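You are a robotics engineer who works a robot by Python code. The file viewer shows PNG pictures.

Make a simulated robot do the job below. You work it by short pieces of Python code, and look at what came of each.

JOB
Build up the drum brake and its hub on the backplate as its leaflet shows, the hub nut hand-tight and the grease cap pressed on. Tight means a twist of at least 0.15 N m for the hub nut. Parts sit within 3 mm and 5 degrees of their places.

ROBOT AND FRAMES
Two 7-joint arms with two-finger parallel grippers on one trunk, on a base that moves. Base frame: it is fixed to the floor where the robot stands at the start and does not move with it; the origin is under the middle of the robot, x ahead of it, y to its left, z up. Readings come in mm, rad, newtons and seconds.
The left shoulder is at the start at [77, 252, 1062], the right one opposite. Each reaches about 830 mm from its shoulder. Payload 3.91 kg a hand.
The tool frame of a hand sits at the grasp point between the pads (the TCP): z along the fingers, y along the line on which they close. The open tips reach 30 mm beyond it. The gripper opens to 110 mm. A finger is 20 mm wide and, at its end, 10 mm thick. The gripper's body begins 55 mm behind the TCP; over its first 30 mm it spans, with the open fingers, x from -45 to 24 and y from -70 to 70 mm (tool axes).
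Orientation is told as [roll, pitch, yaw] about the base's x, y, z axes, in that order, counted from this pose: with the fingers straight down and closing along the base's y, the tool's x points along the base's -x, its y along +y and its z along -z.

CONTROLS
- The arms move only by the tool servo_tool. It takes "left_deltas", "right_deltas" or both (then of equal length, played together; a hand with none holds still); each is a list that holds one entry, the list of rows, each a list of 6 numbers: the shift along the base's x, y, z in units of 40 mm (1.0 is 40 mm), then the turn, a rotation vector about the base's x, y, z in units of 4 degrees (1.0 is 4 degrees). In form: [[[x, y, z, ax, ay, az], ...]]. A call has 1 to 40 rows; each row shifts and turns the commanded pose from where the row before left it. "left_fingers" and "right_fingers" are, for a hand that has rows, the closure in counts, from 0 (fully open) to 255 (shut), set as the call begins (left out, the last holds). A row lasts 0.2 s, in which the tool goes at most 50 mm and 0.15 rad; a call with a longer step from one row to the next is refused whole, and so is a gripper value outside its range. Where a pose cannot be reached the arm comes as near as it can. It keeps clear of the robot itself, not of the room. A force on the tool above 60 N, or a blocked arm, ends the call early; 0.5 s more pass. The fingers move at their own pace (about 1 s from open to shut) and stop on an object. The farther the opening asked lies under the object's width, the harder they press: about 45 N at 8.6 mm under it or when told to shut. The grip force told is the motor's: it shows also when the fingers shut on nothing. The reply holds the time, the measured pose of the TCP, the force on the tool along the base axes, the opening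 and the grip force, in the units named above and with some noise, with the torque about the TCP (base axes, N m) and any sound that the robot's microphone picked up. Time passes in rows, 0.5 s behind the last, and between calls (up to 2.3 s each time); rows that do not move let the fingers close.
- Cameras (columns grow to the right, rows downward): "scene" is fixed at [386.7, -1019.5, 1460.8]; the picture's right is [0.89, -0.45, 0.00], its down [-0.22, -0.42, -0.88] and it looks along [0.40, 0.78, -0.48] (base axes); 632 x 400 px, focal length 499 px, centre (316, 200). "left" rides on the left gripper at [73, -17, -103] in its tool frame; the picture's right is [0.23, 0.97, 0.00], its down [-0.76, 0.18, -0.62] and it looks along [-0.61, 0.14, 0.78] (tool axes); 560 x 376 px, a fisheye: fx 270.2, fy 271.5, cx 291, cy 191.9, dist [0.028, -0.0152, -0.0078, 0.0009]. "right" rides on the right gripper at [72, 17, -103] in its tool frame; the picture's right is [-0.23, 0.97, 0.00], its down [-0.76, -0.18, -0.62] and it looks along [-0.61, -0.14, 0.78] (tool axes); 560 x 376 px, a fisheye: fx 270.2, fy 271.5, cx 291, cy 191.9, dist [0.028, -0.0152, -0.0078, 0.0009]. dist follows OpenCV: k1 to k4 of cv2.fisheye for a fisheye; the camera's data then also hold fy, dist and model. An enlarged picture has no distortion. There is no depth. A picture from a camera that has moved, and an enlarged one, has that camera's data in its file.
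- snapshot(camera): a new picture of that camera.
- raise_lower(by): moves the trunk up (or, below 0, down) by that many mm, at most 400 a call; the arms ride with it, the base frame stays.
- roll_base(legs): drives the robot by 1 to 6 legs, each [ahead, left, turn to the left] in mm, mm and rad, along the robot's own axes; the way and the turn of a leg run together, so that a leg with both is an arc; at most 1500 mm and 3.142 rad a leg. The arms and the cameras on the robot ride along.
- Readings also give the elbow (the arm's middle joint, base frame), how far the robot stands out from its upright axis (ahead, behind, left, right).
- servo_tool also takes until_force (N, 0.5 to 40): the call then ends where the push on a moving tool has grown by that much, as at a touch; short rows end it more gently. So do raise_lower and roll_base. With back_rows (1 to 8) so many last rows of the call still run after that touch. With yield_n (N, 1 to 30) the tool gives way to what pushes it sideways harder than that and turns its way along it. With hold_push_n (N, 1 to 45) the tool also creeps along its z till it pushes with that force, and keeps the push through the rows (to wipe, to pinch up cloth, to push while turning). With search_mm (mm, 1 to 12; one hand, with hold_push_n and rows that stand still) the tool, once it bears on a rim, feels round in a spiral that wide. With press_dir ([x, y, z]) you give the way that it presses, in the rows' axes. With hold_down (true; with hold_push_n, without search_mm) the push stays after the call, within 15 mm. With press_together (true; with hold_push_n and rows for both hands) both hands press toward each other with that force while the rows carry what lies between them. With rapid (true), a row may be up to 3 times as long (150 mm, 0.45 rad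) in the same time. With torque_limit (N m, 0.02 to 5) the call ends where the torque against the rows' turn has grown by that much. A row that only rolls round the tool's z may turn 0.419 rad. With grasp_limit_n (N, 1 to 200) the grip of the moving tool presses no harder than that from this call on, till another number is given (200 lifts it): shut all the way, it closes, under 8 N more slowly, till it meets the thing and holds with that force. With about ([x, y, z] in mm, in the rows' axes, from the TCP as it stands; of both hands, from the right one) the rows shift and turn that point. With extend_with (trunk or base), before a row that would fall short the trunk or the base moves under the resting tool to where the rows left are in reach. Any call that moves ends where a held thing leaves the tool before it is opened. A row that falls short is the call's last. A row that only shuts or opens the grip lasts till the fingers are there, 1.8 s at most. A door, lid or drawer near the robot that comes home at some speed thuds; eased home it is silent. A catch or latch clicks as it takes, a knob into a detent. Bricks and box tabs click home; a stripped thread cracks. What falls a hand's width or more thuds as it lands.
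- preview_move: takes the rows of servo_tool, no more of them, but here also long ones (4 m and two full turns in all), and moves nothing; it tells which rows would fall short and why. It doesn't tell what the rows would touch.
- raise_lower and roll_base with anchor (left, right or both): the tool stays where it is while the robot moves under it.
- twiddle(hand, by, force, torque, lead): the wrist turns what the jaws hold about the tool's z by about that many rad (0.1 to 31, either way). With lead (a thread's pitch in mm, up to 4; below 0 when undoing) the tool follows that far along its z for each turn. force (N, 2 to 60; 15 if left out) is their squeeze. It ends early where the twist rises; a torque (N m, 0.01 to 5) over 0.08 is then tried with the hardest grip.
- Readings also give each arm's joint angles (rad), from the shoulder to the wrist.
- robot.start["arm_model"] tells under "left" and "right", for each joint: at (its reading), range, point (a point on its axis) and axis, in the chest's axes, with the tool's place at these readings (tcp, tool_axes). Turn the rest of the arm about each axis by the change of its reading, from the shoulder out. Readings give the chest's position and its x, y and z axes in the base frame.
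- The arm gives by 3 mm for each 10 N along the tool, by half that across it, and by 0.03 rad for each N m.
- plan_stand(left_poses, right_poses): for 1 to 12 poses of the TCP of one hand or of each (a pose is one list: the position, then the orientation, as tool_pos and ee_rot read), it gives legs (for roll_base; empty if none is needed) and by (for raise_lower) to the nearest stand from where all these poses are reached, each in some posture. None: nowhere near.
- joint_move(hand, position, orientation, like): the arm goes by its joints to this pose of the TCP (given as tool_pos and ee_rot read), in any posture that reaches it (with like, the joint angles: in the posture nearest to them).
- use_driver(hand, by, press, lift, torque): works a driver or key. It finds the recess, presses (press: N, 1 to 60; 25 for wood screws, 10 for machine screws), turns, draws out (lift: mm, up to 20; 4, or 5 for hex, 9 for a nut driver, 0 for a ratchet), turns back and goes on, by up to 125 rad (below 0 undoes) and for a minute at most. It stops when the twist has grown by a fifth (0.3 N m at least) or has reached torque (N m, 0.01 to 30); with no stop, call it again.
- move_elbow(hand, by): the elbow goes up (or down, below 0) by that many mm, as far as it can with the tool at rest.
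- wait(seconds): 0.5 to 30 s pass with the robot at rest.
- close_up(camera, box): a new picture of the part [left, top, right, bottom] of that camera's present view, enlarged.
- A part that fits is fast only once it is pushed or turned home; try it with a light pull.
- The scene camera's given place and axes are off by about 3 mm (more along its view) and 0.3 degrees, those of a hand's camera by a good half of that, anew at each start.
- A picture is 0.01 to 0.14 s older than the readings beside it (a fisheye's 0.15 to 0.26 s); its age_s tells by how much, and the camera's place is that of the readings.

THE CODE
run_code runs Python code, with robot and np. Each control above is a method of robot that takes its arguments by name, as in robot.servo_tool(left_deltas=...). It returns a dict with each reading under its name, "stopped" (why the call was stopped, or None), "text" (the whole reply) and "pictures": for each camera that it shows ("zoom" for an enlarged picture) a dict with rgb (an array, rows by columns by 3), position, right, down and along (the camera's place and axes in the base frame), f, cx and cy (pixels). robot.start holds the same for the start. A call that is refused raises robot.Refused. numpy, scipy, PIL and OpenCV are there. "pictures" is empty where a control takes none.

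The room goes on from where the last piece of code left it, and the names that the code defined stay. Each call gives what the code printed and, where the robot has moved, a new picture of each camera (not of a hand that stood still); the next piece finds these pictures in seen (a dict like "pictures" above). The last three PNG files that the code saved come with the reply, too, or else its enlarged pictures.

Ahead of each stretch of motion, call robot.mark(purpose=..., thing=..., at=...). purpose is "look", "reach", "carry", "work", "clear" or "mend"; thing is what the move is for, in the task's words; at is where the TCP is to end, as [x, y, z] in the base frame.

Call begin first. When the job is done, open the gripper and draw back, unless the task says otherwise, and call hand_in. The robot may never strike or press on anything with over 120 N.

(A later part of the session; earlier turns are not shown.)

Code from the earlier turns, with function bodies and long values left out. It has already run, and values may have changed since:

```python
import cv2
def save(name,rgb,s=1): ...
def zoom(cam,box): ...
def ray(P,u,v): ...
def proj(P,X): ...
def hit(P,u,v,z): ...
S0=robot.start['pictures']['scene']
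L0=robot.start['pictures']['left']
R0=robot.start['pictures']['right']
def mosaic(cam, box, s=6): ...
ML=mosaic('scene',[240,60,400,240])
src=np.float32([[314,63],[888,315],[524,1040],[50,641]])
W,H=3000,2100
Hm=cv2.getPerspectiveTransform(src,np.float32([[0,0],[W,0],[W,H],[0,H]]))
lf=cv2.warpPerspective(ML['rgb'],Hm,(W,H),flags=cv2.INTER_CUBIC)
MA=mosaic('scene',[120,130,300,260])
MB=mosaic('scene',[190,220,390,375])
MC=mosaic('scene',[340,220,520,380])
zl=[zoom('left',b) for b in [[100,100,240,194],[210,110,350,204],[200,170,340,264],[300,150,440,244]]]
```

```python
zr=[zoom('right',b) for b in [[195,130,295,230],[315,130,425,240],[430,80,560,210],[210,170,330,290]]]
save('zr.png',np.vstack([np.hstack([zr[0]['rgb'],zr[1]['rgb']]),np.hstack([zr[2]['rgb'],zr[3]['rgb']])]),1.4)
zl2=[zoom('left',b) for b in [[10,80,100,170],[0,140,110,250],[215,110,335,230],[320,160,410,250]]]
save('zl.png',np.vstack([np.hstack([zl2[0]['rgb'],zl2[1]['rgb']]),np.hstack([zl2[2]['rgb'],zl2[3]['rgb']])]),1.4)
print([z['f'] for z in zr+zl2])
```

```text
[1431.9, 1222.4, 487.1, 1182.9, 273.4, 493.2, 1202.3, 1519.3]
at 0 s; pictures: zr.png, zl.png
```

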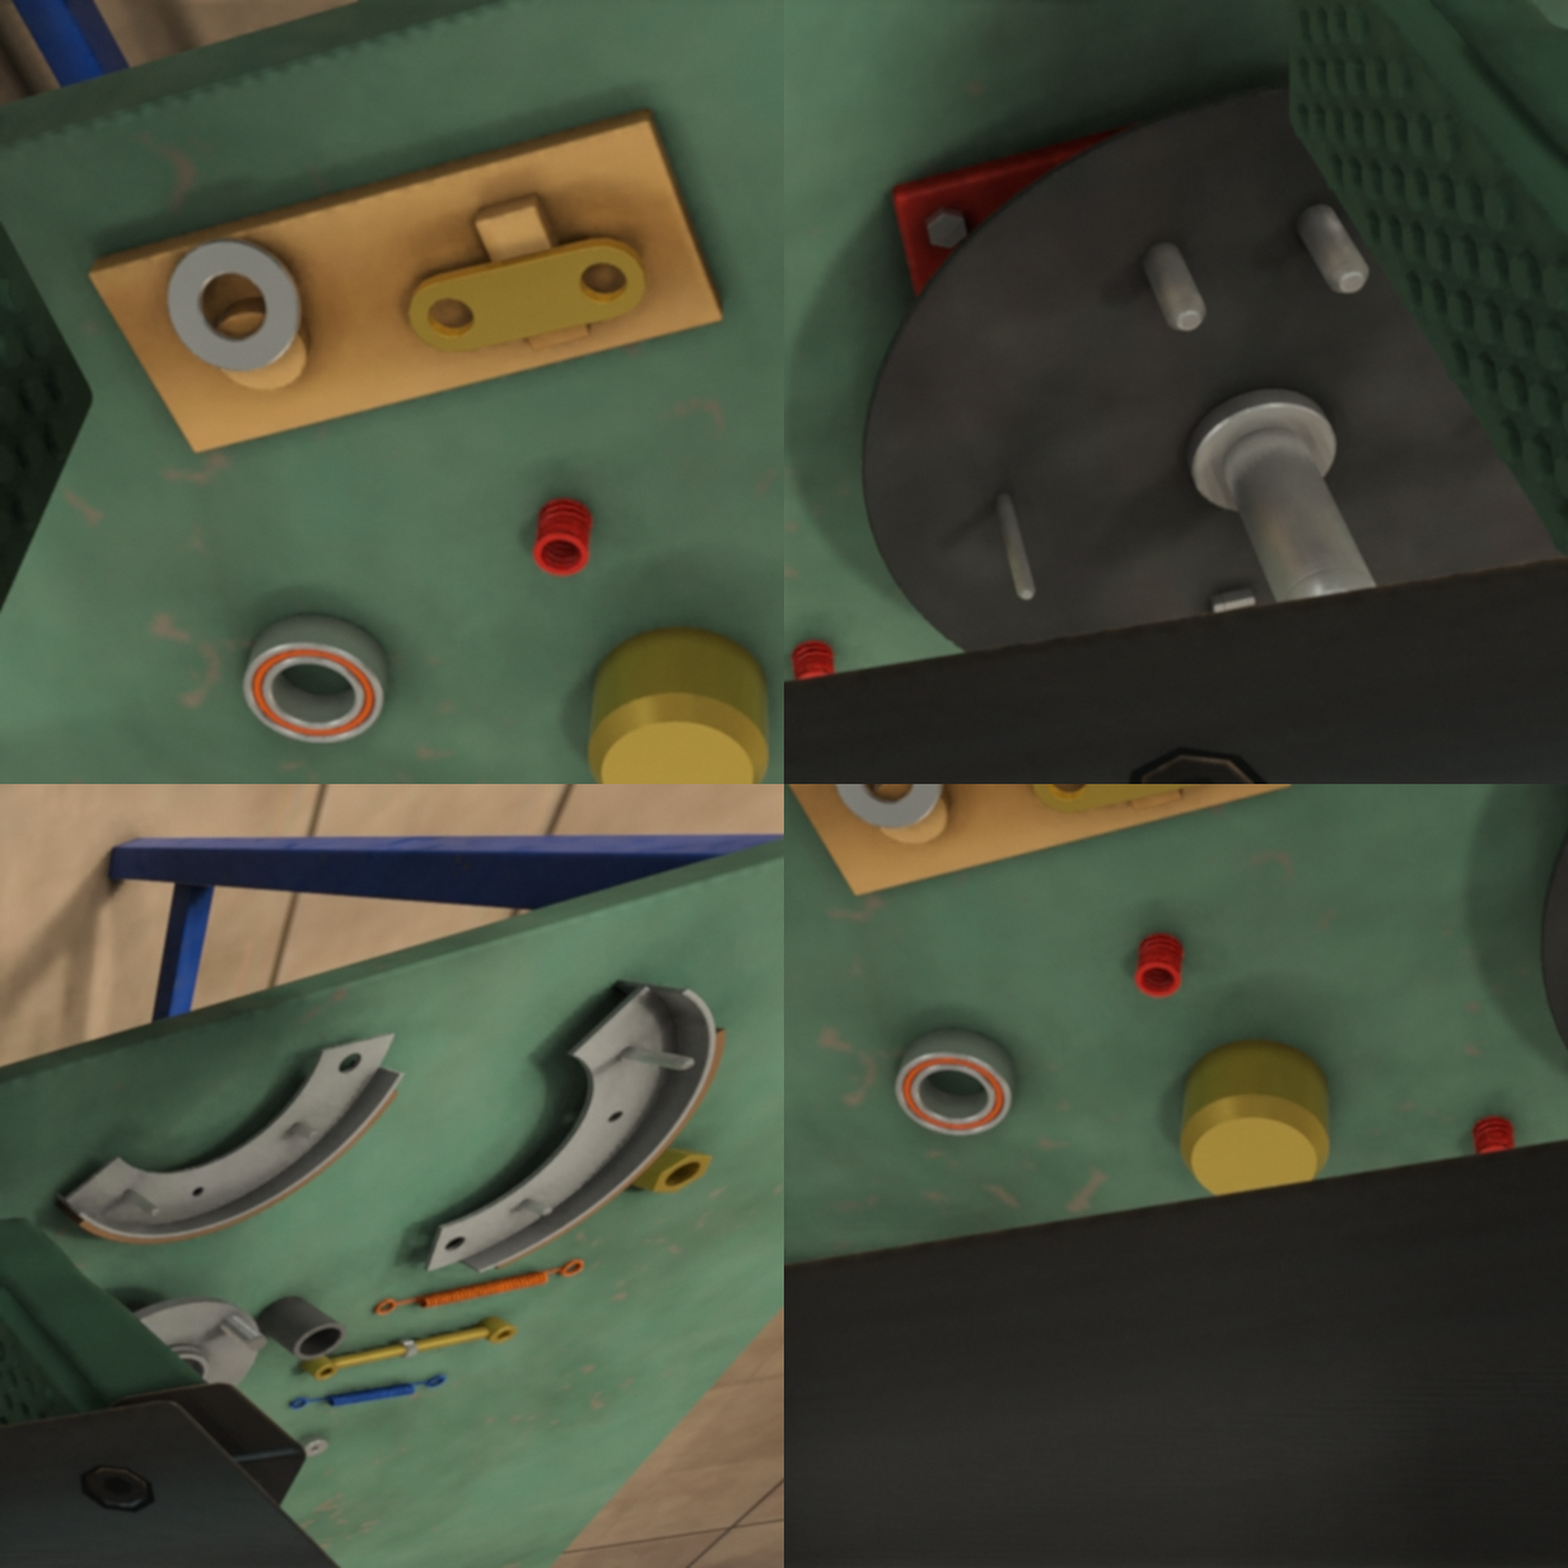

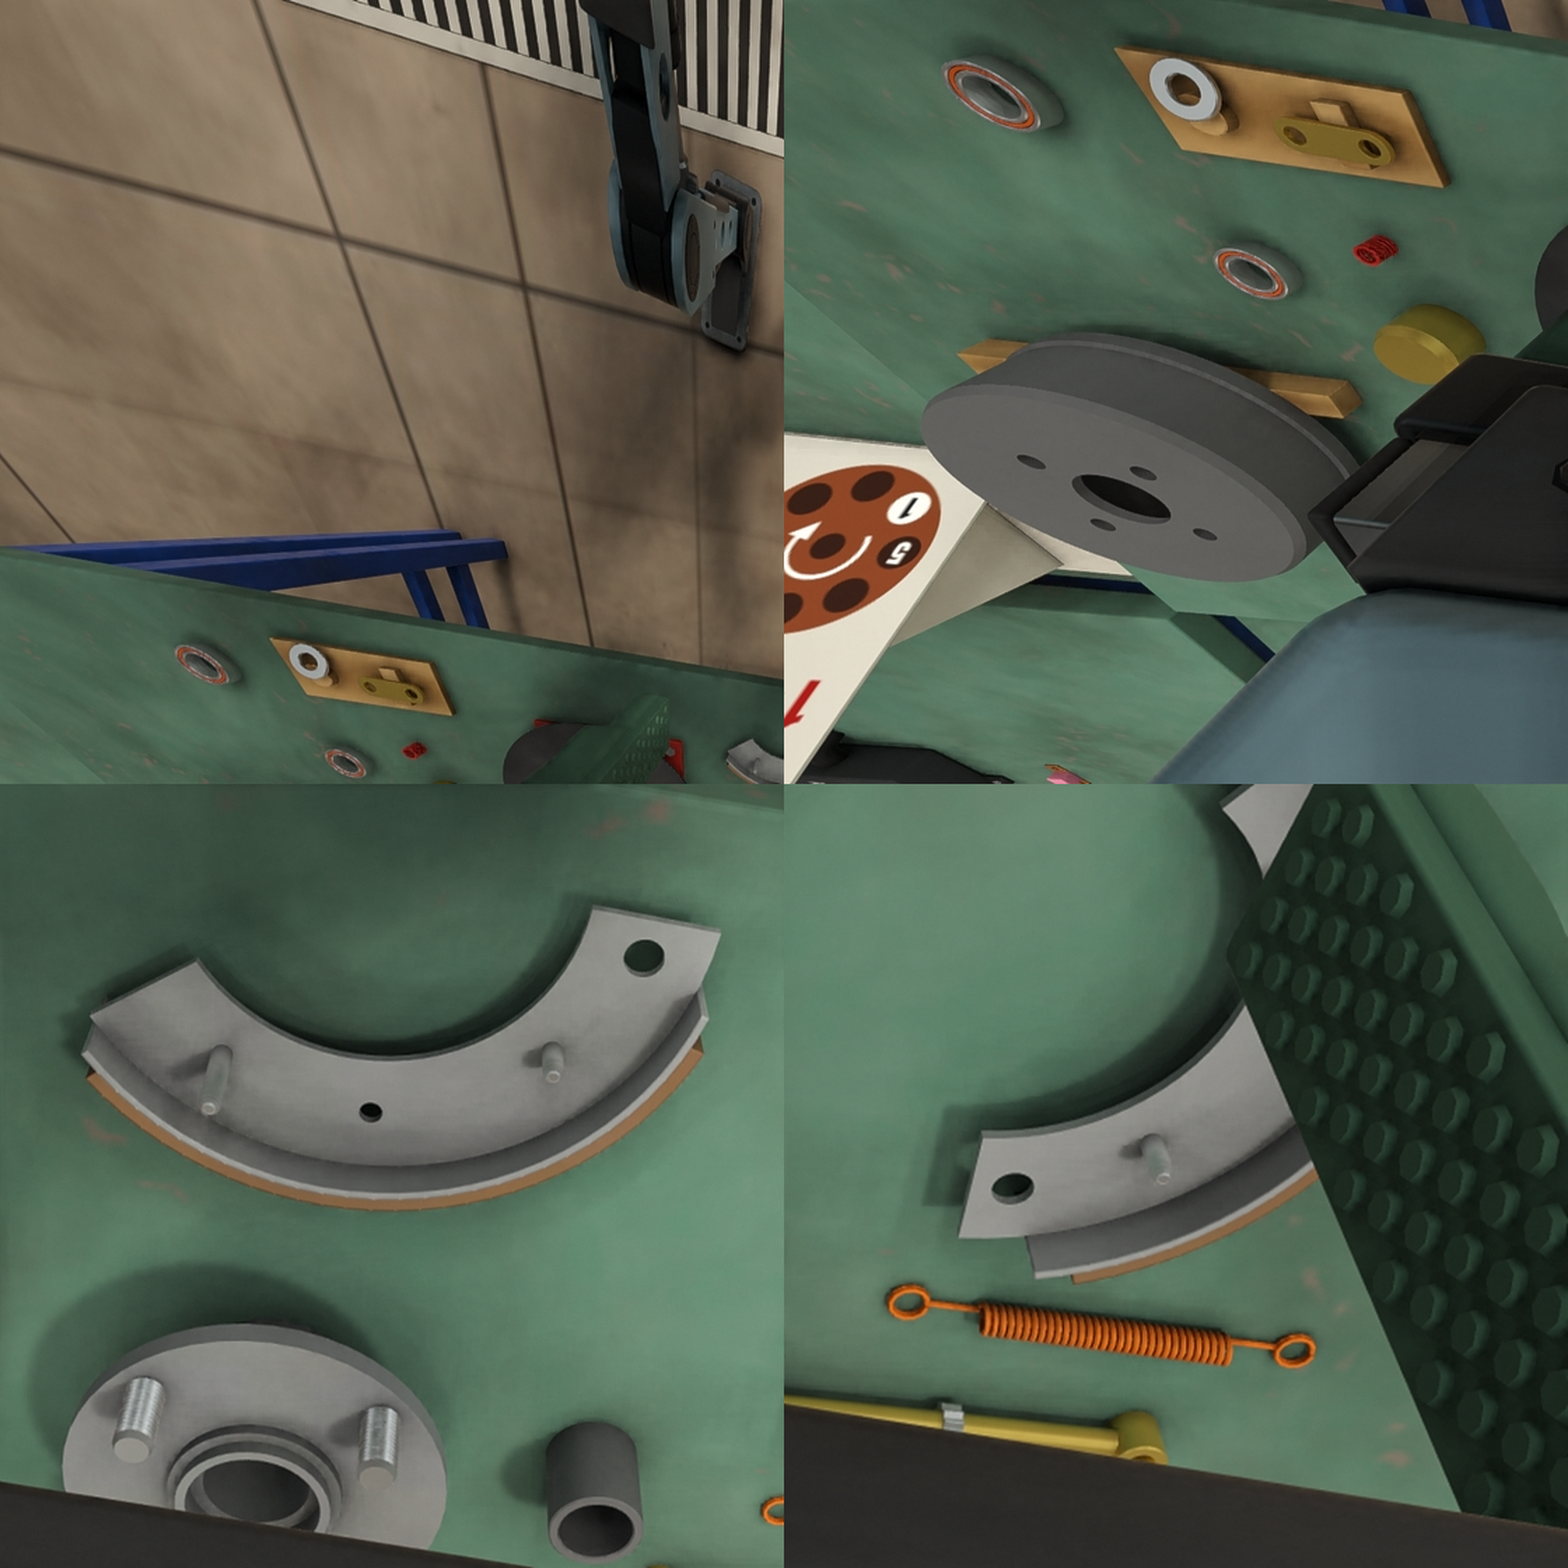

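```python
from scipy.spatial.transform import Rotation as Rot
from scipy.optimize import least_squares
np.set_printoptions(precision=2,suppress=True,linewidth=160)
OBS=[] # (view, name, ray in camera frame, weight)
VIEW={}
def camR(P): return np.stack([P['right'],P['down'],P['along']],1)
def orth(R):
    U,_,V=np.linalg.svd(R); return U@V
def addv(v,cam,P): VIEW[v]=dict(cam=cam,p=np.array(P['position'],float),R=orth(camR(P)))
addv('S','scene',S0); addv('L0','left',L0); addv('R0','right',R0)
def ob(v,P,s,off,pts,sig=1.0):
    for n,(U,V) in pts.items():
        u=(U-off[0])/s; w=(V-off[1])/s
        d=np.array([(u-P['cx'])/P['f'],(w-P['cy'])/P['f'],1.])
        OBS.append((v,n,d,sig/P['f']))
ob('S',MA,1.4,(0,0),dict(Aanc=(204,442),Along=(448,465),Ashort=(318,404),Aia=(181,473),Aoa=(157,427),Ait=(379,585),
 Banc=(567,228),Bhold=(321,213),Blong=(197,175),Bshort=(477,173),Bit=(214,286),Bia=(536,251),Boa=(629,226),
 ancL=(649,578),ancR=(700,642),holdL=(828,404),holdR=(1039,625),st1=(689,232),st2=(769,314),spacer=(769,231),bolt1=(794,959),or2=(639,134),eye2=(775,115),bl2=(922,132),bl1=(1014,227),cupL=(1124,160),nut=(435,129)))
ob('S',MB,1.3,(0,0),dict(brF=(663,993),brN=(923,611),washer=(329,692),lk2=(254,437),lk1=(309,528),spr1=(631,441),bd1=(329,838),bd2=(101,472),bd3=(323,401),bd4=(574,744)))
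ob('S',MC,1.2,(0,0),dict(dh1=(443,352),dh2=(638,510),dh3=(862,417),dh4=(660,269),dc=(650,385)))
ob('L0',zl2[2],1.4,(0,784),dict(Aanc=(644,958),Ahold=(371,1112),Along=(209,1108),Ashort=(553,1076),Ait=(197,961),Aia=(593,909),Aoa=(720,933),st2=(131,1447),st1=(377,1474),spacer=(595,1529)))
ob('L0',zl2[3],1.4,(784,784),dict(Banc=(1013,1188),Bshort=(1163,1179),Bia=(983,1137),Boa=(960,1238),or1=(909,1302),or2=(1295,1351)))
ob('L0',zl2[1],1.4,(784,0),dict(brF=(988,95),brN=(1250,273),washer=(1183,89),lk1=(1294,137),lk2=(1371,149),spr1=(1366,253),bd1=(1115,48),bd2=(1408,92),bd3=(1443,186),bd4=(1181,149),dh2=(1031,461),dh1=(1143,473),dh4=(1205,535),dh3=(1103,524),dc=(1122,497)))
ob('L0',zl[0],1.4,(0,0),dict(holdL=(513,677)))
ob('R0',zr[0],1.4,(0,0),dict(washer=(233,305),lk1=(451,315),lk2=(603,278),bd1=(90,274),bd2=(650,118),bd3=(721,318),bd4=(197,452),spr1=(561,553),brN=(314,692)))
ob('R0',zr[1],1.4,(784,0),dict(ancR=(1188,319),ancL=(1351,281),holdR=(1025,594),bolt1=(945,231)))
ob('R0',zr[2],1.4,(0,784),dict(Aanc=(350,1062),Ahold=(198,1191),Banc=(455,1243),Bhold=(616,1116),Blong=(688,1062),nut=(684,1173),or1=(385,1306),or2=(572,1268),eye2=(504,1332),bl1=(297,1403),bl2=(435,1380),cupL=(316,1447),spacer=(320,1340),Bit=(572,1055),Aoa=(392,1034)))
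CAL={c:np.zeros(6) for c in ['scene','left','right']}
def vpose(V,cal=None):
    c=(cal or CAL)[V['cam']]
    return V['p']+V['R']@c[:3], V['R']@Rot.from_rotvec(c[3:]).as_matrix()
def tri(rays):
    A=np.zeros((3,3));b=np.zeros(3)
    for p,d in rays:
        d=d/np.linalg.norm(d); M=np.eye(3)-np.outer(d,d); A+=M;b+=M@p
    return np.linalg.solve(A,b)
def BA(verbose=True):
    global PT
    names=sorted({o[1] for o in OBS if len({q[0] for q in OBS if q[1]==o[1]})>1})
    obs=[o for o in OBS if o[1] in names]
    X0=[tri([(vpose(VIEW[o[0]])[0],vpose(VIEW[o[0]])[1]@o[2]) for o in obs if o[1]==n]) for n in names]
    cams=['scene','left','right']
    def unpack(x): return {c:np.r_[x[6*i:6*i+3],x[6*i+3:6*i+6]*1e-3] for i,c in enumerate(cams)}, x[18:].reshape(-1,3)
    idx={n:i for i,n in enumerate(names)}
    def f(x):
        cal,X=unpack(x); ps={v:vpose(VIEW[v],cal) for v in VIEW}; r=[]
        for v,n,d,s in obs:
            p,R=ps[v]; c=R.T@(X[idx[n]]-p); r+=list((c[:2]/c[2]-d[:2])/s)
        r+=list(x[:6]/np.array([3,3,5,5,5,5]))+list(x[6:12]/np.array([1.7,1.7,2.5,3,3,3]))+list(x[12:18]/np.array([1.7,1.7,2.5,3,3,3]))
        return np.array(r)
    s=least_squares(f,np.r_[np.zeros(18),np.ravel(X0)],loss='soft_l1')
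    cal,X=unpack(s.x); CAL.update(cal); PT=dict(zip(names,X))
    r=f(s.x)[:2*len(obs)].reshape(-1,2)
    if verbose:
        print('rms',np.sqrt((r**2).mean())); print({c:np.r_[cal[c][:3],cal[c][3:]*1e3] for c in cal})
        for o,e in zip(obs,r):
            if np.hypot(*e)>2: print('  big',o[0],o[1],e)
        for n in names: print(n,PT[n])
BA()
```

```text
rms 0.47146650236786136
{'scene': array([-1.74,  1.08, -1.78, -1.02,  2.02, -9.22]), 'left': array([-0.1 ,  0.67,  0.19,  0.04,  4.28, -1.61]), 'right': array([ 0.05, -0.07,  0.24,  1.26, -1.39, -0.1 ])}
  big L0 bd2 [-2.67  0.88]
  big R0 lk2 [0.97 2.55]
Aanc [518.01 235.71 868.25]
Ahold [582.49 173.08 868.63]
Aia [507.99 218.67 867.26]
Ait [547.4  118.51 867.18]
Along [573.86 129.08 896.42]
Aoa [506.68 253.35 867.83]
Ashort [551.63 218.69 881.68]
Banc [662.64 354.1  867.63]
Bhold [588.22 405.37 867.25]
Bia [648.31 340.44 866.95]
Bit [543.14 359.71 866.43]
Blong [546.73 387.33 895.91]
Boa [682.77 346.77 867.57]
Bshort [639.66 383.08 881.56]
ancL [594.87 -29.84 930.22]
ancR [597.42 -69.86 930.24]
bd1 [ 554.38 -378.64  857.94]
bd2 [ 544.78 -228.44  857.3 ]
bd3 [ 603.69 -225.61  858.35]
bd4 [ 613.6  -374.71  858.58]
bl1 [814.12 319.81 852.67]
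bl2 [812.77 420.53 852.43]
bolt1 [ 600.53 -122.55  863.03]
brF [ 599.72 -460.06  864.14]
brN [ 702.23 -373.68  863.61]
cupL [867.44 348.81 858.2 ]
dc [ 886.43 -482.88  932.73]
dh1 [ 848.99 -449.63  932.9 ]
dh2 [ 853.5  -520.22  933.06]
dh3 [ 924.28 -515.67  932.84]
dh4 [ 919.67 -444.86  932.89]
eye2 [760.74 434.63 863.16]
holdL [663.02  28.86 941.49]
holdR [ 672.64 -119.75  942.1 ]
lk1 [ 579.91 -289.18  870.98]
lk2 [ 578.84 -249.01  870.7 ]
nut [643.81 478.32 862.27]
or1 [723.3  348.75 852.15]
or2 [716.13 464.78 852.41]
spacer [713.45 275.37 887.53]
spr1 [ 664.2  -285.99  866.51]
st1 [667.52 194.47 927.48]
st2 [672.5  123.43 927.93]
washer [ 566.69 -342.98  867.04]
at 0 s; pictures: none, as the robot has not moved
```

```python
def cP(P,cam):
    Q=dict(P); R=orth(camR(P)); c=CAL[cam]
    Q['position']=np.array(P['position'])+R@c[:3]; R=R@Rot.from_rotvec(c[3:]).as_matrix()
    Q['right'],Q['down'],Q['along']=R.T; return Q
def zat(P,u,v,xy):
    d=ray(P,u,v);p=P['position']; t=((np.array(xy[:2])-p[:2])@d[:2])/(d[:2]@d[:2]); X=p+t*d
    return X
def wid(P,u1,v1,u2,v2,X):
    a=ray(P,u1,v1);b=ray(P,u2,v2); return np.arccos(a@b)*np.linalg.norm(np.array(X)-P['position'])
A=cP(MA,'scene');B=cP(MB,'scene');C=cP(MC,'scene')
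za=lambda U,V,xy: zat(A,U/1.4,V/1.4,xy)
ha=lambda U,V,z: hit(A,U/1.4,V/1.4,z)
wa=lambda U1,U2,V,X: wid(A,U1/1.4,V/1.4,U2/1.4,V/1.4,X)
zb=lambda U,V,xy: zat(B,U/1.3,V/1.3,xy)
hb=lambda U,V,z: hit(B,U/1.3,V/1.3,z)
wb=lambda U1,U2,V,X: wid(B,U1/1.3,V/1.3,U2/1.3,V/1.3,X)
c0=(PT['holdL']+PT['holdR'])/2; print(c0)
print('pin bases',za(657,674,PT['ancL']),za(709,740,PT['ancR']),za(840,533,PT['holdL']),za(1047,763,PT['holdR']))
print('spindle top',za(915,331,c0),'thread base',za(920,412,c0),'shoulder',za(923,436,c0),'collar',za(938,622,c0))
print('dia thread',wa(886,945,350,[668,-45,985]),'shaft',wa(877,969,440,[668,-45,960]),'collar',wa(863,1012,622,[668,-45,905]),'anc',wa(631,671,595,PT['ancL']),'hold',wa(1030,1050,640,PT['holdR']))
print('plate',ha(511,680,900),ha(1357,640,900),ha(900,868,900))
print('pocket',[ha(*p,905) for p in [(1107,552),(1186,533),(1240,584),(1161,605)]])
print('hub',ha(845,299,915),wa(650,1037,325,[705,160,905]),wa(772,918,299,[705,160,915]),'stud base',za(697,307,PT['st1']),za(776,390,PT['st2']))
print('spacer',wa(722,816,231,PT['spacer']),wa(733,805,231,PT['spacer']))
print('bearing',wb(836,1010,615,PT['brN']),wb(872,974,611,PT['brN']),wb(564,762,995,PT['brF']),wb(604,722,993,PT['brF']))
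print('spring',wb(601,662,441,PT['spr1']),hb(871,145,866.5),zb(633,492,PT['spr1']))
print('cup',hb(1125,286,858.2),wb(1089,1161,286,[800,-270,858]),wb(1112,1138,286,[800,-270,858]))
print('cap base',hb(869,385,850),wb(768,971,300,[750,-270,880]),zb(869,272,hb(869,385,850)))
print('cyl',hb(1294,229,850),hb(1242,181,850))
print('bench edge',ha(0,372,850),ha(410,1090,850),hb(350,1209,850))
lp=lambda U,V,z: hit(cP(ML,'scene'),U,V,z)
print('leaflet',lp(50,645,850),lp(527,1047,850),lp(918,920,850))
print('leaflet top', zat(cP(ML,'scene'),888,315,lp(527,1047,850)+[100,6,0]))
```

```text
[667.83 -45.45 941.8 ]
pin bases [594.04 -29.67 901.06] [596.95 -69.76 901.01] [662.94  28.88 900.36] [ 672.19 -119.61  901.07]
spindle top [668.08 -45.52 994.2 ] thread base [667.68 -45.41 970.61] shoulder [667.94 -45.48 963.49] collar [667.89 -45.47 907.02]
dia thread 15.304471383985877 shaft 24.13134223447658 collar 40.02337643711795 anc 10.330451132641148 hold 5.042044864176056
plate [558.5 -13.9 900. ] [771.16 -92.91 900.  ] [ 622.64 -150.1   900.  ]
pocket [array([724.63, -23.67, 905.  ]), array([748.83, -22.63, 905.  ]), array([751.18, -57.64, 905.  ]), array([727.08, -59.43, 905.  ])]
hub [704.12 152.06 915.  ] 119.4007719693943 44.91914938203167 stud base [667.74 194.42 902.01] [672.44 123.45 902.65]
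spacer 31.156417513862213 23.86481780504157
bearing 41.03889615529658 24.06451329965539 41.03739859271707 24.463037471012992
spring 15.147433055332444 [ 776.06 -190.01  866.5 ] [ 664.16 -285.98  850.57]
cup [ 812.96 -271.17  858.2 ] 19.250876080504185 6.95187438612246
cap base [ 736.94 -270.89  850.  ] 52.638579563095035 [ 737.1  -270.96  885.8 ]
cyl [ 874.36 -257.55  850.  ] [ 873.53 -230.22  850.  ]
bench edge [470.59 357.49 850.  ] [ 502.31 -118.21  850.  ] [ 526.32 -473.12  850.  ]
leaflet [810.61 243.99 850.  ] [ 847.81 -177.69  850.  ] [1036.99 -162.7   850.  ]
leaflet top [ 976.6  -192.29 1124.64]
at 0 s; pictures: none, as the robot has not moved
```

```python
d=np.radians
def ps(l=None,r=None):
    kw={}
    if l: kw['left_poses']=l
    if r: kw['right_poses']=r
    try:
        o=robot.plan_stand(**kw); print(o['text'])
    except robot.Refused as e: print('refused',e)
ps(r=[[880,-245,890,0,0,d(93)],[738,-41,940,0,0,d(93)]])
ps(r=[[880,-245,890,0,0,d(-87)],[738,-41,940,0,0,d(-87)]])
ps(l=[[585,180,890,0,0,d(-84)],[663,33,940,0,0,d(4)],[590,410,890,0,0,d(-90)],[760,380,885,0,0,d(-87)],[867,349,882,0,0,0],[813,370,885,0,0,d(-87)],[668,-45,1050,0,0,0]],
   r=[[880,-245,890,0,0,d(93)],[738,-41,940,0,0,d(93)],[580,-270,900,0,0,d(93)],[600,-460,885,0,0,0],[668,-45,1050,0,0,0]])
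ps(l=[[886,-355,915,0,0,0]],r=[[886,-610,915,0,0,0]])
MR=mosaic('scene',[0,160,210,400],s=3) ; save('a.png',MR['rgb'],1.3)
```

```text
legs: [[300.0, 0.0, 0.0]]
by: 0.0
legs: [[300.0, 0.0, 0.0]]
by: 0.0
legs: [[225.0, 0.0, 0.0]]
by: 0.0
legs: [[375.0, -375.0, 0.0]]
by: 0.0
at 0 s; pictures: scene, a.png
```

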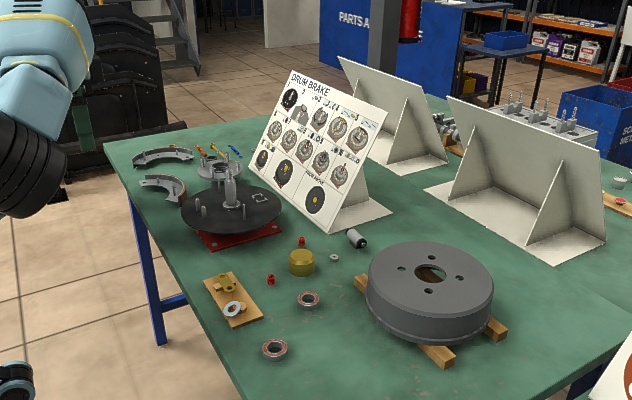

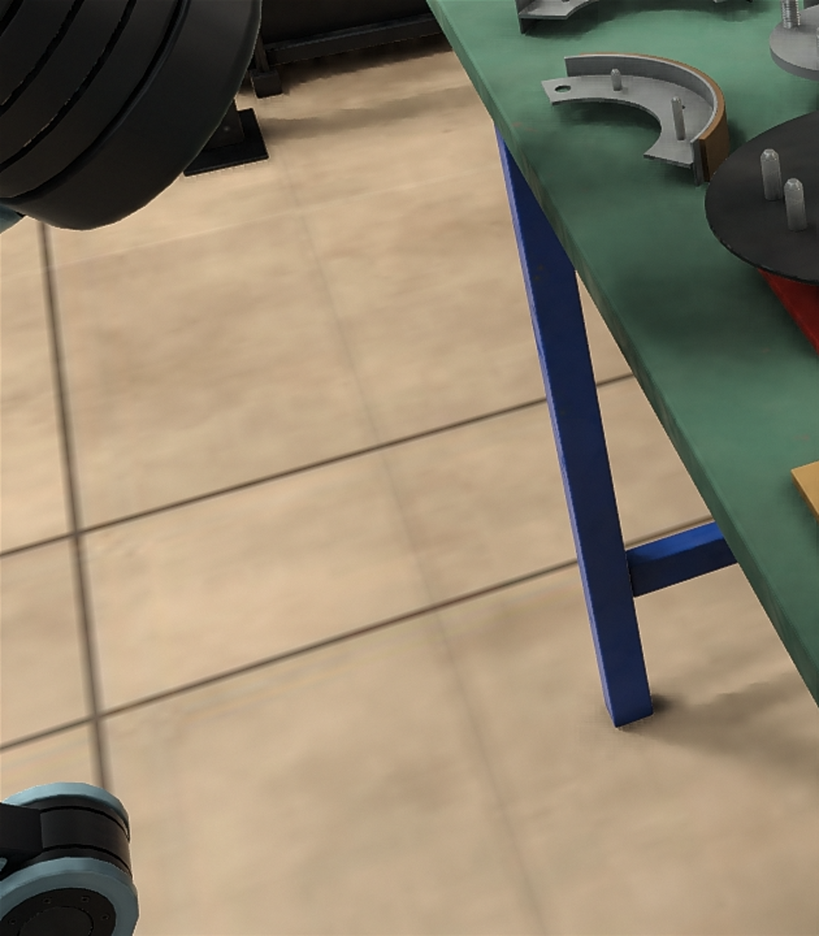

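```python
R_=cP(MR,'scene')
print('left leg',hit(R_,633/1.3,722/1.3,0),'wheel',hit(R_,135/1.3,900/1.3,90))
Z=cP(zl2[0],'left'); print('right legs',hit(Z,505/1.4,550/1.4,0),hit(Z,455/1.4,535/1.4,0), 'edge',hit(Z,100/1.4,563/1.4,850))
# torso silhouette vs y=0/-100 plane
for (u,v) in [(67,160),(60,185),(40,212),(20,219),(93,50)]:
    P=cP(S0,'scene'); dd=ray(P,u,v); p=P['position']
    print((u,v),[ (p+dd*(y-p[1])/dd[1]).round() for y in (-130,0,130)])
AM=robot.start['arm_model']
def fk(h,q):
    m=AM[h]; T=np.eye(4); pts=[];axs=[]
    for i in range(7):
        a=np.array(m['axis'][i]);a=a/np.linalg.norm(a);p=np.array(m['point'][i])
        pts.append(T[:3,:3]@p+T[:3,3]);axs.append(T[:3,:3]@a)
        R=Rot.from_rotvec(a*(q[i]-m['at'][i])).as_matrix();M=np.eye(4);M[:3,:3]=R;M[:3,3]=p-R@p;T=T@M
    return T[:3,:3]@np.array(m['tcp'])+T[:3,3], T[:3,:3]@orth(np.array(m['tool_axes']).T), np.array(pts),np.array(axs)
CH0=np.array(robot.start['chest position']);CR0=orth(np.array(robot.start['chest axes']).T)
print(CH0+CR0@fk('left',AM['left']['at'])[0], CR0@fk('left',AM['left']['at'])[1]); print(CH0+fk('left',AM['left']['at'])[2]@CR0.T)
print(CR0)
```

```text
left leg [514.91 561.83   0.  ] wheel [ 79.97 442.28  90.  ]
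right legs [ 601.5  -672.94   -0.  ] [ 596.73 -794.68    0.  ] edge [ 518.76 -501.98  850.  ]
(67, 160) [array([ 361., -130., 1110.]), array([ 358.,    0., 1058.]), array([ 354.,  130., 1007.])]
(60, 185) [array([ 341., -130., 1066.]), array([ 334.,    0., 1008.]), array([328., 130., 951.])]
(40, 212) [array([ 299., -130., 1022.]), array([287.,   0., 958.]), array([275., 130., 894.])]
(20, 219) [array([ 267., -130., 1017.]), array([250.,   0., 952.]), array([233., 130., 887.])]
(93, 50) [array([ 436., -130., 1287.]), array([ 444.,    0., 1262.]), array([ 452.,  130., 1237.])]
[ 399.09  164.2  1181.14] [[-1. -0.  0.]
 [-0.  1. -0.]
 [-0. -0. -1.]]
[[  76.51  180.8  1062.73]
 [  76.51  250.8  1062.73]
 [ 144.52  309.3  1106.6 ]
 [ 313.56  422.1  1224.36]
 [ 355.81  348.3  1282.13]
 [ 399.05  164.3  1371.08]
 [ 399.1   164.3  1316.06]]
[[ 0.85  0.    0.53]
 [ 0.    1.    0.  ]
 [-0.53  0.    0.85]]
at 0 s; pictures: none, as the robot has not moved
```

```python
RD=np.diag([-1.,1,-1])
def Rt(yaw,roll=0,pitch=0): return Rot.from_euler('xyz',[roll,pitch,yaw],degrees=True).as_matrix()@RD
def ik(h,p,R,q0,ch,cr,qpref=None):
    lo,hi=np.array(AM[h]['range']).T
    pl=cr.T@(np.array(p)-ch);Rl=cr.T@R; q=np.clip(np.array(q0,float),lo,hi)
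    for it in range(60):
        t,Rq,pts,axs=fk(h,q)
        e=np.r_[(pl-t)/300,Rot.from_matrix(Rl@Rq.T).as_rotvec()]
        J=np.vstack([np.cross(axs,t-pts).T/300,axs.T])
        Ji=J.T@np.linalg.inv(J@J.T+1e-3*np.eye(6))
        g=-((q-(lo+hi)/2)/((hi-lo)/2))**5*0.1
        dq=Ji@e+(np.eye(7)-Ji@J)@g*(it<45)
        dq*=min(1,0.3/max(1e-9,abs(dq).max()))
        q=np.clip(q+dq,lo,hi)
    t,Rq,pts,_=fk(h,q)
    return q,np.linalg.norm(pl-t),np.linalg.norm(Rot.from_matrix(Rl@Rq.T).as_rotvec()),ch+cr@pts[3]
def chk(h,poses,bx,by,hd=0):
    Rz=Rot.from_euler('z',hd,degrees=True).as_matrix(); ch=np.array([bx,by,0])+Rz@(CH0-[-1.7,-3.1,0]);cr=Rz@CR0
    for n,(p,yaw) in poses.items():
        q=np.array(AM[h]['at'])
        for s in (0.33,0.66,1): q,e,a,el=ik(h,p,Rt(yaw*s),q,ch,cr)
        print(f'{h} {n:10s} yaw {yaw:5.0f} err {e:5.1f} {a:4.2f}',q,el.round())
LP={'shoeA':([585,180,885],-84),'shoeA+':([585,180,885],-84),'plA':([655,33,935],4),'shoeB':([605,405,885],0),'plB':([660,-122,935],-176),'shoeB2':([605,405,885],180),'plB2':([660,-122,935],4),'strut':([762,380,882],-86),'plstrut':([712,-42,950],-86),'strut+':([762,380,882],94),'plstrut+':([712,-42,950],94),'cup':([867,349,882],0),'top':([668,-45,1080],0),'top-':([668,-45,1080],-86)}
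RP={'cyl':([880,-245,890],94),'plcyl':([738,-41,940],94),'cyl-':([880,-245,890],-86),'plcyl-':([738,-41,940],-86),'link':([580,-270,895],94),'pllink':([596,-50,950],94),'brF':([600,-460,885],0),'top':([668,-45,1080],0),'top+':([668,-45,1080],94)}
chk('left',LP,250,0); chk('right',RP,250,0)
```

```text
left shoeA      yaw   -84 err   0.0 0.00 [ 2.19  0.87 -1.58  2.47  1.62 -1.56  0.14] [ 566.  488. 1076.]
left shoeA+     yaw   -84 err   0.0 0.00 [ 2.19  0.87 -1.58  2.47  1.62 -1.56  0.14] [ 566.  488. 1076.]
left plA        yaw     4 err   0.0 0.00 [ 2.32  0.36 -1.57  1.99  1.76 -1.56  1.7 ] [ 645.  342. 1123.]
left shoeB      yaw     0 err   0.0 0.00 [ 1.73  1.58 -1.13  2.31  1.6  -1.6   0.73] [ 356.  587. 1065.]
left plB        yaw  -176 err   0.0 0.00 [ 2.3  -0.11 -1.55  1.52  1.74 -1.58 -1.43] [ 651.  186. 1118.]
left shoeB2     yaw   180 err   0.3 0.87 [ 1.81  1.58 -1.2   2.3   1.6  -1.6   3.  ] [ 355.  587. 1065.]
left plB2       yaw     4 err   0.0 0.00 [ 2.31 -0.11 -1.56  1.52  1.75 -1.57  1.71] [ 650.  186. 1121.]
left strut      yaw   -86 err   0.0 0.00 [ 2.08  1.12 -1.48  1.77  1.56 -1.62 -0.85] [ 499.  541. 1057.]
left plstrut    yaw   -86 err   0.0 0.00 [ 2.32  0.11 -1.56  1.59  1.76 -1.6  -0.02] [ 656.  261. 1126.]
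left strut+     yaw    94 err   0.0 0.00 [ 2.08  1.12 -1.48  1.77  1.56 -1.62  2.29] [ 499.  541. 1057.]
left plstrut+   yaw    94 err   0.0 0.02 [ 2.61  0.07 -1.9   1.59  2.06 -1.3   3.  ] [ 629.  248. 1208.]
left cup        yaw     0 err   0.0 0.00 [ 2.13  0.79 -1.53  1.29  1.56 -1.6   0.5 ] [ 583.  470. 1062.]
left top        yaw     0 err   0.0 0.00 [ 2.55  0.09 -1.42  1.56  1.99 -1.75  1.54] [ 632.  254. 1202.]
left top-       yaw   -86 err   0.0 0.00 [ 2.55  0.09 -1.41  1.56  1.99 -1.76  0.04] [ 632.  254. 1201.]
right cyl        yaw    94 err   0.4 1.11 [ 2.15  0.6  -1.55  1.27 -1.57  1.61 -3.  ] [ 620. -412. 1069.]
right plcyl      yaw    94 err   0.1 0.40 [ 2.13  0.33 -1.37  1.71 -1.54  1.77 -3.  ] [ 652. -331. 1068.]
right cyl-       yaw   -86 err   0.0 0.00 [ 2.21  0.59 -1.65  1.26 -1.5   1.55 -0.97] [ 620. -412. 1083.]
right plcyl-     yaw   -86 err   0.0 0.00 [ 2.35  0.35 -1.64  1.71 -1.37  1.55 -0.28] [ 644. -335. 1130.]
right link       yaw    94 err   2.3 0.50 [ 1.92  1.23 -1.25  2.51 -1.51  1.7  -3.  ] [ 466. -554. 1043.]
right pllink     yaw    94 err   0.0 0.00 [ 2.27  0.4  -1.43  2.21 -1.36  1.65 -2.96] [ 642. -354. 1110.]
right brF        yaw     0 err   0.0 0.00 [ 1.56  1.72 -1.    2.2  -1.51  1.52 -2.63] [ 317. -583. 1089.]
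right top        yaw     0 err   0.0 0.00 [ 2.58  0.37 -1.45  1.79 -1.1   1.74 -1.65] [ 616. -342. 1205.]
right top+       yaw    94 err   9.5 0.17 [ 2.26  0.27 -1.07  1.79 -1.3   2.01 -3.  ] [ 651. -314. 1120.]
at 0 s; pictures: none, as the robot has not moved
```

```python
def rect(P,c,z,half,ppm,yaw=0):
    # top-down view: up = +x(rotated by yaw), left = +y
    hx,hy=(half,half) if np.isscalar(half) else half
    H=int(2*hx*ppm);W=int(2*hy*ppm)
    vv,uu=np.mgrid[0:H,0:W]
    a=hx-(vv+.5)/ppm;b=hy-(uu+.5)/ppm;cs,sn=np.cos(d(yaw)),np.sin(d(yaw))
    X=np.stack([c[0]+a*cs-b*sn,c[1]+a*sn+b*cs,np.full(a.shape,z)],-1).reshape(-1,3)
    q=proj(P,X).reshape(H,W,2).astype(np.float32)-0.5
    return cv2.remap(P['rgb'],q[...,0],q[...,1],cv2.INTER_CUBIC)
def crop(P,X,half,s):
    # returns sub-picture dict around the 3D point, half in source px
    u,v=proj(P,X)[0]; x0=int(u-half);y0=int(v-half); n=int(2*half*s)
    M=np.array([[1/s,0,x0+0.5/s-0.5],[0,1/s,y0+0.5/s-0.5]])
    Q=dict(P);Q['rgb']=cv2.warpAffine(P['rgb'],M,(n,n),flags=cv2.INTER_CUBIC|cv2.WARP_INVERSE_MAP)
    Q['f']=P['f']*s;Q['cx']=(P['cx']-x0)*s;Q['cy']=(P['cy']-y0)*s
    return Q
def circ(c,r,n=72,R=None):
    t=np.linspace(0,2*np.pi,n,endpoint=False);L=np.stack([r*np.cos(t),r*np.sin(t),0*t],1)
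    return np.array(c)+(L if R is None else L@np.array(R).T)
def draw(P,curves,col=(255,0,255),img=None):
    im=(P['rgb'] if img is None else img).copy()
    for cv in curves:
        q=proj(P,cv)-0.5
        for p in q:
            if abs(p).max()<1e4: cv2.circle(im,tuple(np.round(p*16).astype(int)),14,col,-1,cv2.LINE_AA,4)
    return im
def gam(im,g=0.6): return (255*(im/255.)**g).astype(np.uint8)
q1=crop(A,[738,-41,903],65,6); q2=crop(C,[884,-245,868],78,5)
save('a.png',np.hstack([gam(q1['rgb']),gam(q2['rgb'])]))
```

```text
at 0 s; pictures: a.png
```

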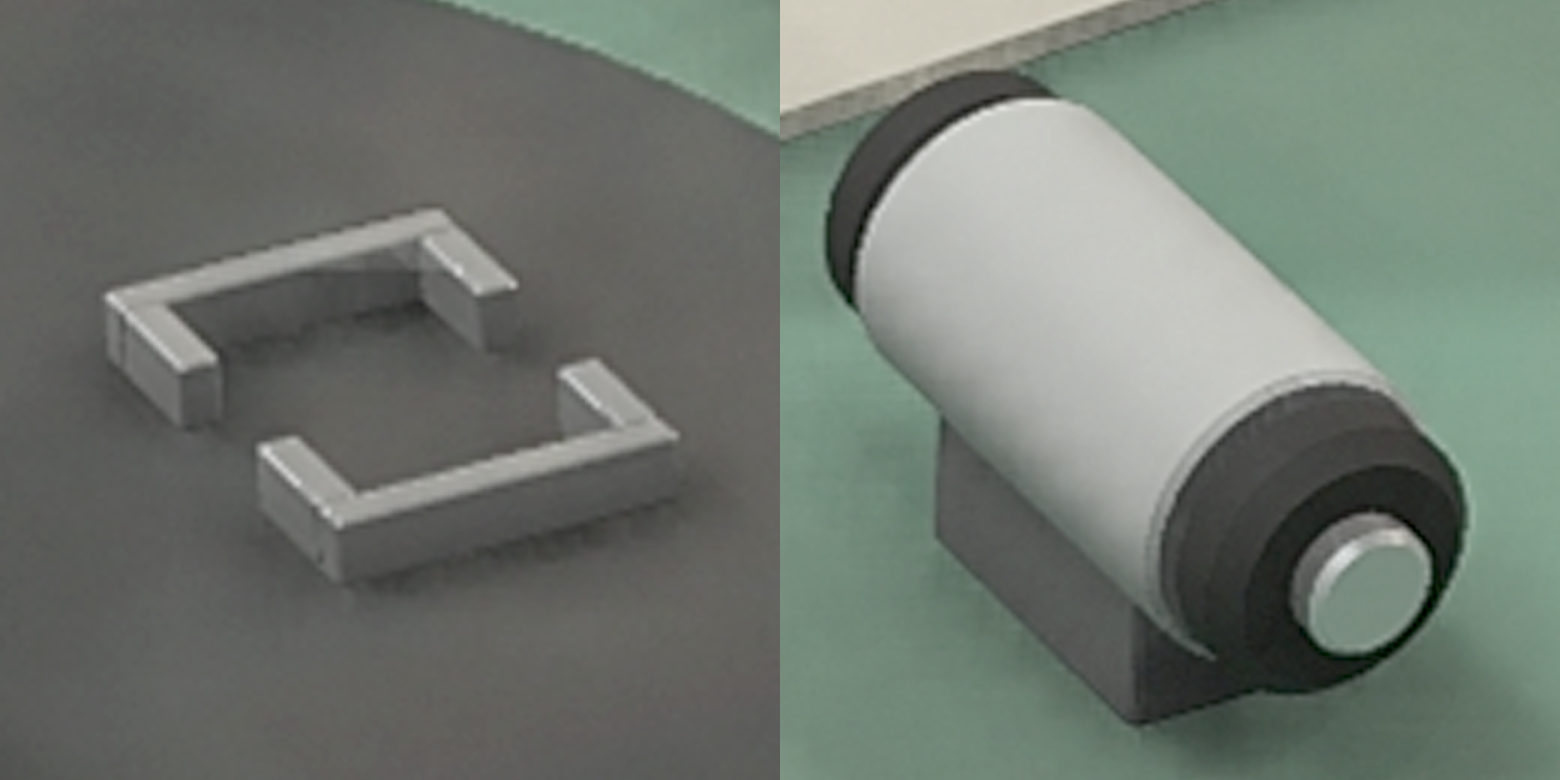

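```python
o=np.array([hit(q1,*p,905) for p in [(105,297),(438,209),(680,436),(337,527)]]);i_=np.array([hit(q1,*p,905) for p in [(165,304),(420,236),(622,424),(357,494)]])
print(o,i_,o.mean(0),i_.mean(0),hit(q1,339,585,901))
print(hit(q2,358,724,850),hit(q2,157,538,850),hit(q2,480,690,850), zat(q2,592,595,[885,-272]))
LAST={}
def rd(r,show=True):
    global LAST
    LAST=r
    if show:
        for h in ('left','right'):
            if h+'_tool_pos' in r: print(h[0],np.array(r[h+'_tool_pos']),np.degrees(r[h+'_ee_rot']),'F',r.get(h+'_contact_force'),'T',r.get(h+'_wrist_torque'),'gap',r.get(h+'_finger_gap'),r.get(h+'_gripper_force'))
        print('t',r.get('clock'),'stopped',r.get('stopped'))
    return r
robot.mark(purpose='reach',thing='wheel cylinder',at=[630,-168,1187])
r=rd(robot.roll_base(legs=[[230,0,0]])); print(r['text'])
```

```text
[[724.49 -23.81 905.  ]
 [748.7  -21.72 905.  ]
 [751.23 -58.14 905.  ]
 [726.84 -59.93 905.  ]] [[727.69 -26.45 905.  ]
 [746.22 -24.79 905.  ]
 [748.47 -54.98 905.  ]
 [729.59 -56.35 905.  ]] [737.82 -40.9  905.  ] [737.99 -40.64 905.  ] [726.62 -60.34 901.  ]
[ 874.21 -257.95  850.  ] [ 873.42 -230.43  850.  ] [ 884.45 -258.08  850.  ] [ 884.54 -271.69  866.38]
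l [ 622.9  167.  1180.4] [ 0.   -0.06  0.29] F [0.1, 0.7, 0.0] T [0.02, -0.04, -0.02] gap 110.0 0.1
r [ 623.4 -167.3 1187.5] [0.   0.   0.23] F [0.2, -0.1, -0.2] T [0.01, 0.0, -0.01] gap 110.0 0.1
t 2.3 stopped None
clock: 2.3
left_tool_pos: [622.9, 167.0, 1180.4]
left_ee_rot: [0.0, -0.001, 0.005]
left_contact_force: [0.1, 0.7, 0.0]
left_wrist_torque: [0.02, -0.04, -0.02]
left_finger_gap: 110.0
left_gripper_force: 0.1
left_joint angles: [2.707, 0.625, -1.318, 1.759, 2.194, -2.011, 1.342]
left_elbow: [539.3, 422.6, 1223.3]
right_tool_pos: [623.4, -167.3, 1187.5]
right_ee_rot: [0.0, 0.0, 0.004]
right_contact_force: [0.2, -0.1, -0.2]
right_wrist_torque: [0.01, 0.0, -0.01]
right_finger_gap: 110.0
right_gripper_force: 0.1
right_joint angles: [2.74, 0.63, -1.342, 1.745, -0.929, 2.011, -1.819]
right_elbow: [534.2, -421.9, 1233.5]
trunk travel left (down, up): [-325.0, 189.0]
robot x, y, heading: [227.8, 1.3, 0.002]
stands out: [444.0, 312.0, 495.0, 496.0]
chest position: [285.6, 0.3, 1073.2]
chest axes: [[0.8459, 0.0031, -0.5334], [-0.0037, 1.0, 0.0], [0.5334, 0.002, 0.8459]]
at 2 s; pictures: scene, right, left
```

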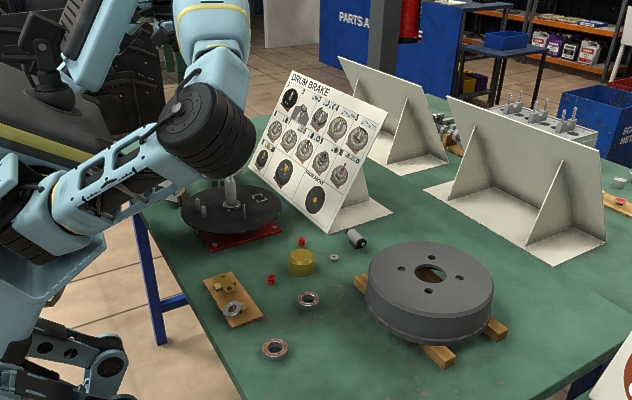

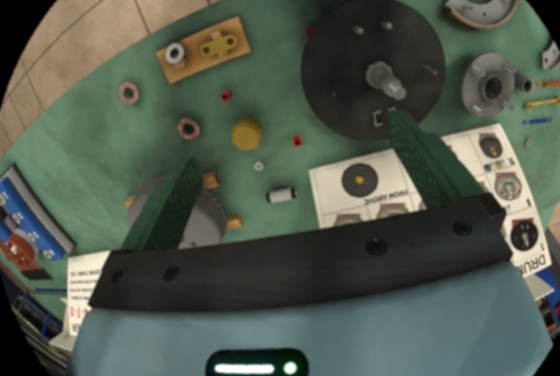

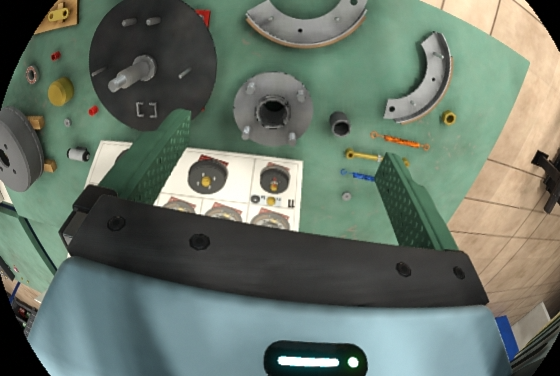

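```python
for i in range(4):
    r=robot.snapshot(camera='left'); P=r['pictures']['left']; print(P['position'],np.round(P['along'],4).tolist(),[k for k in r.keys()] if i==0 else '')
def view(cam,X,half,raw=False):
    P=cP(robot.snapshot(camera=cam)['pictures'][cam],cam) if cam!='scene' else cP(S0,'scene')
    X=np.array(X,float); u,v=proj(P,X)[0]; h=half*P['f']/np.linalg.norm(X-P['position'])
    H,W=P['rgb'].shape[:2]
    if cam=='scene': box=[u-h*1.58,v-h,u+h*1.58,v+h]
    else: box=[u-h,v-h,u+h,v+h]
    box=[max(0,box[0]),max(0,box[1]),min(W,box[2]),min(H,box[3])]
    Z=zoom(cam,box); Q=cP(Z,cam); Q['raw']=Z; Q['cam']=cam
    return Q
def tiles(name,ims,n=2,s=1.4):
    ims=[i['rgb'] if isinstance(i,dict) else i for i in ims]
    H=max(i.shape[0] for i in ims);W=max(i.shape[1] for i in ims)
    ims=[np.pad(i,((0,H-i.shape[0]),(0,W-i.shape[1]),(0,0))) for i in ims]
    while len(ims)%n: ims.append(np.zeros_like(ims[0]))
    save(name,np.vstack([np.hstack(ims[i:i+n]) for i in range(0,len(ims),n)]),s)
vl=[view('left',[668,-45,920],105),view('left',[705,160,910],75),view('left',[610,390,870],100),view('left',[770,350,855],110)]
tiles('a.png',vl)
vr=[view('right',[668,-45,920],105),view('right',[830,-245,860],85),view('right',[590,-310,865],90),view('right',[705,160,910],100)]
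tiles('b.png',vr)
```

```text
[ 550.7  150.6 1284.9] [0.607, 0.1431, -0.7816] ['stopped', 'text', 'taken', 'pictures']
[ 550.7  150.6 1284.9] [0.607, 0.1431, -0.7816] 
[ 550.7  150.6 1284.9] [0.607, 0.1431, -0.7816] 
[ 550.7  150.6 1284.9] [0.607, 0.1431, -0.7816]
at 2 s; pictures: a.png, b.png
```

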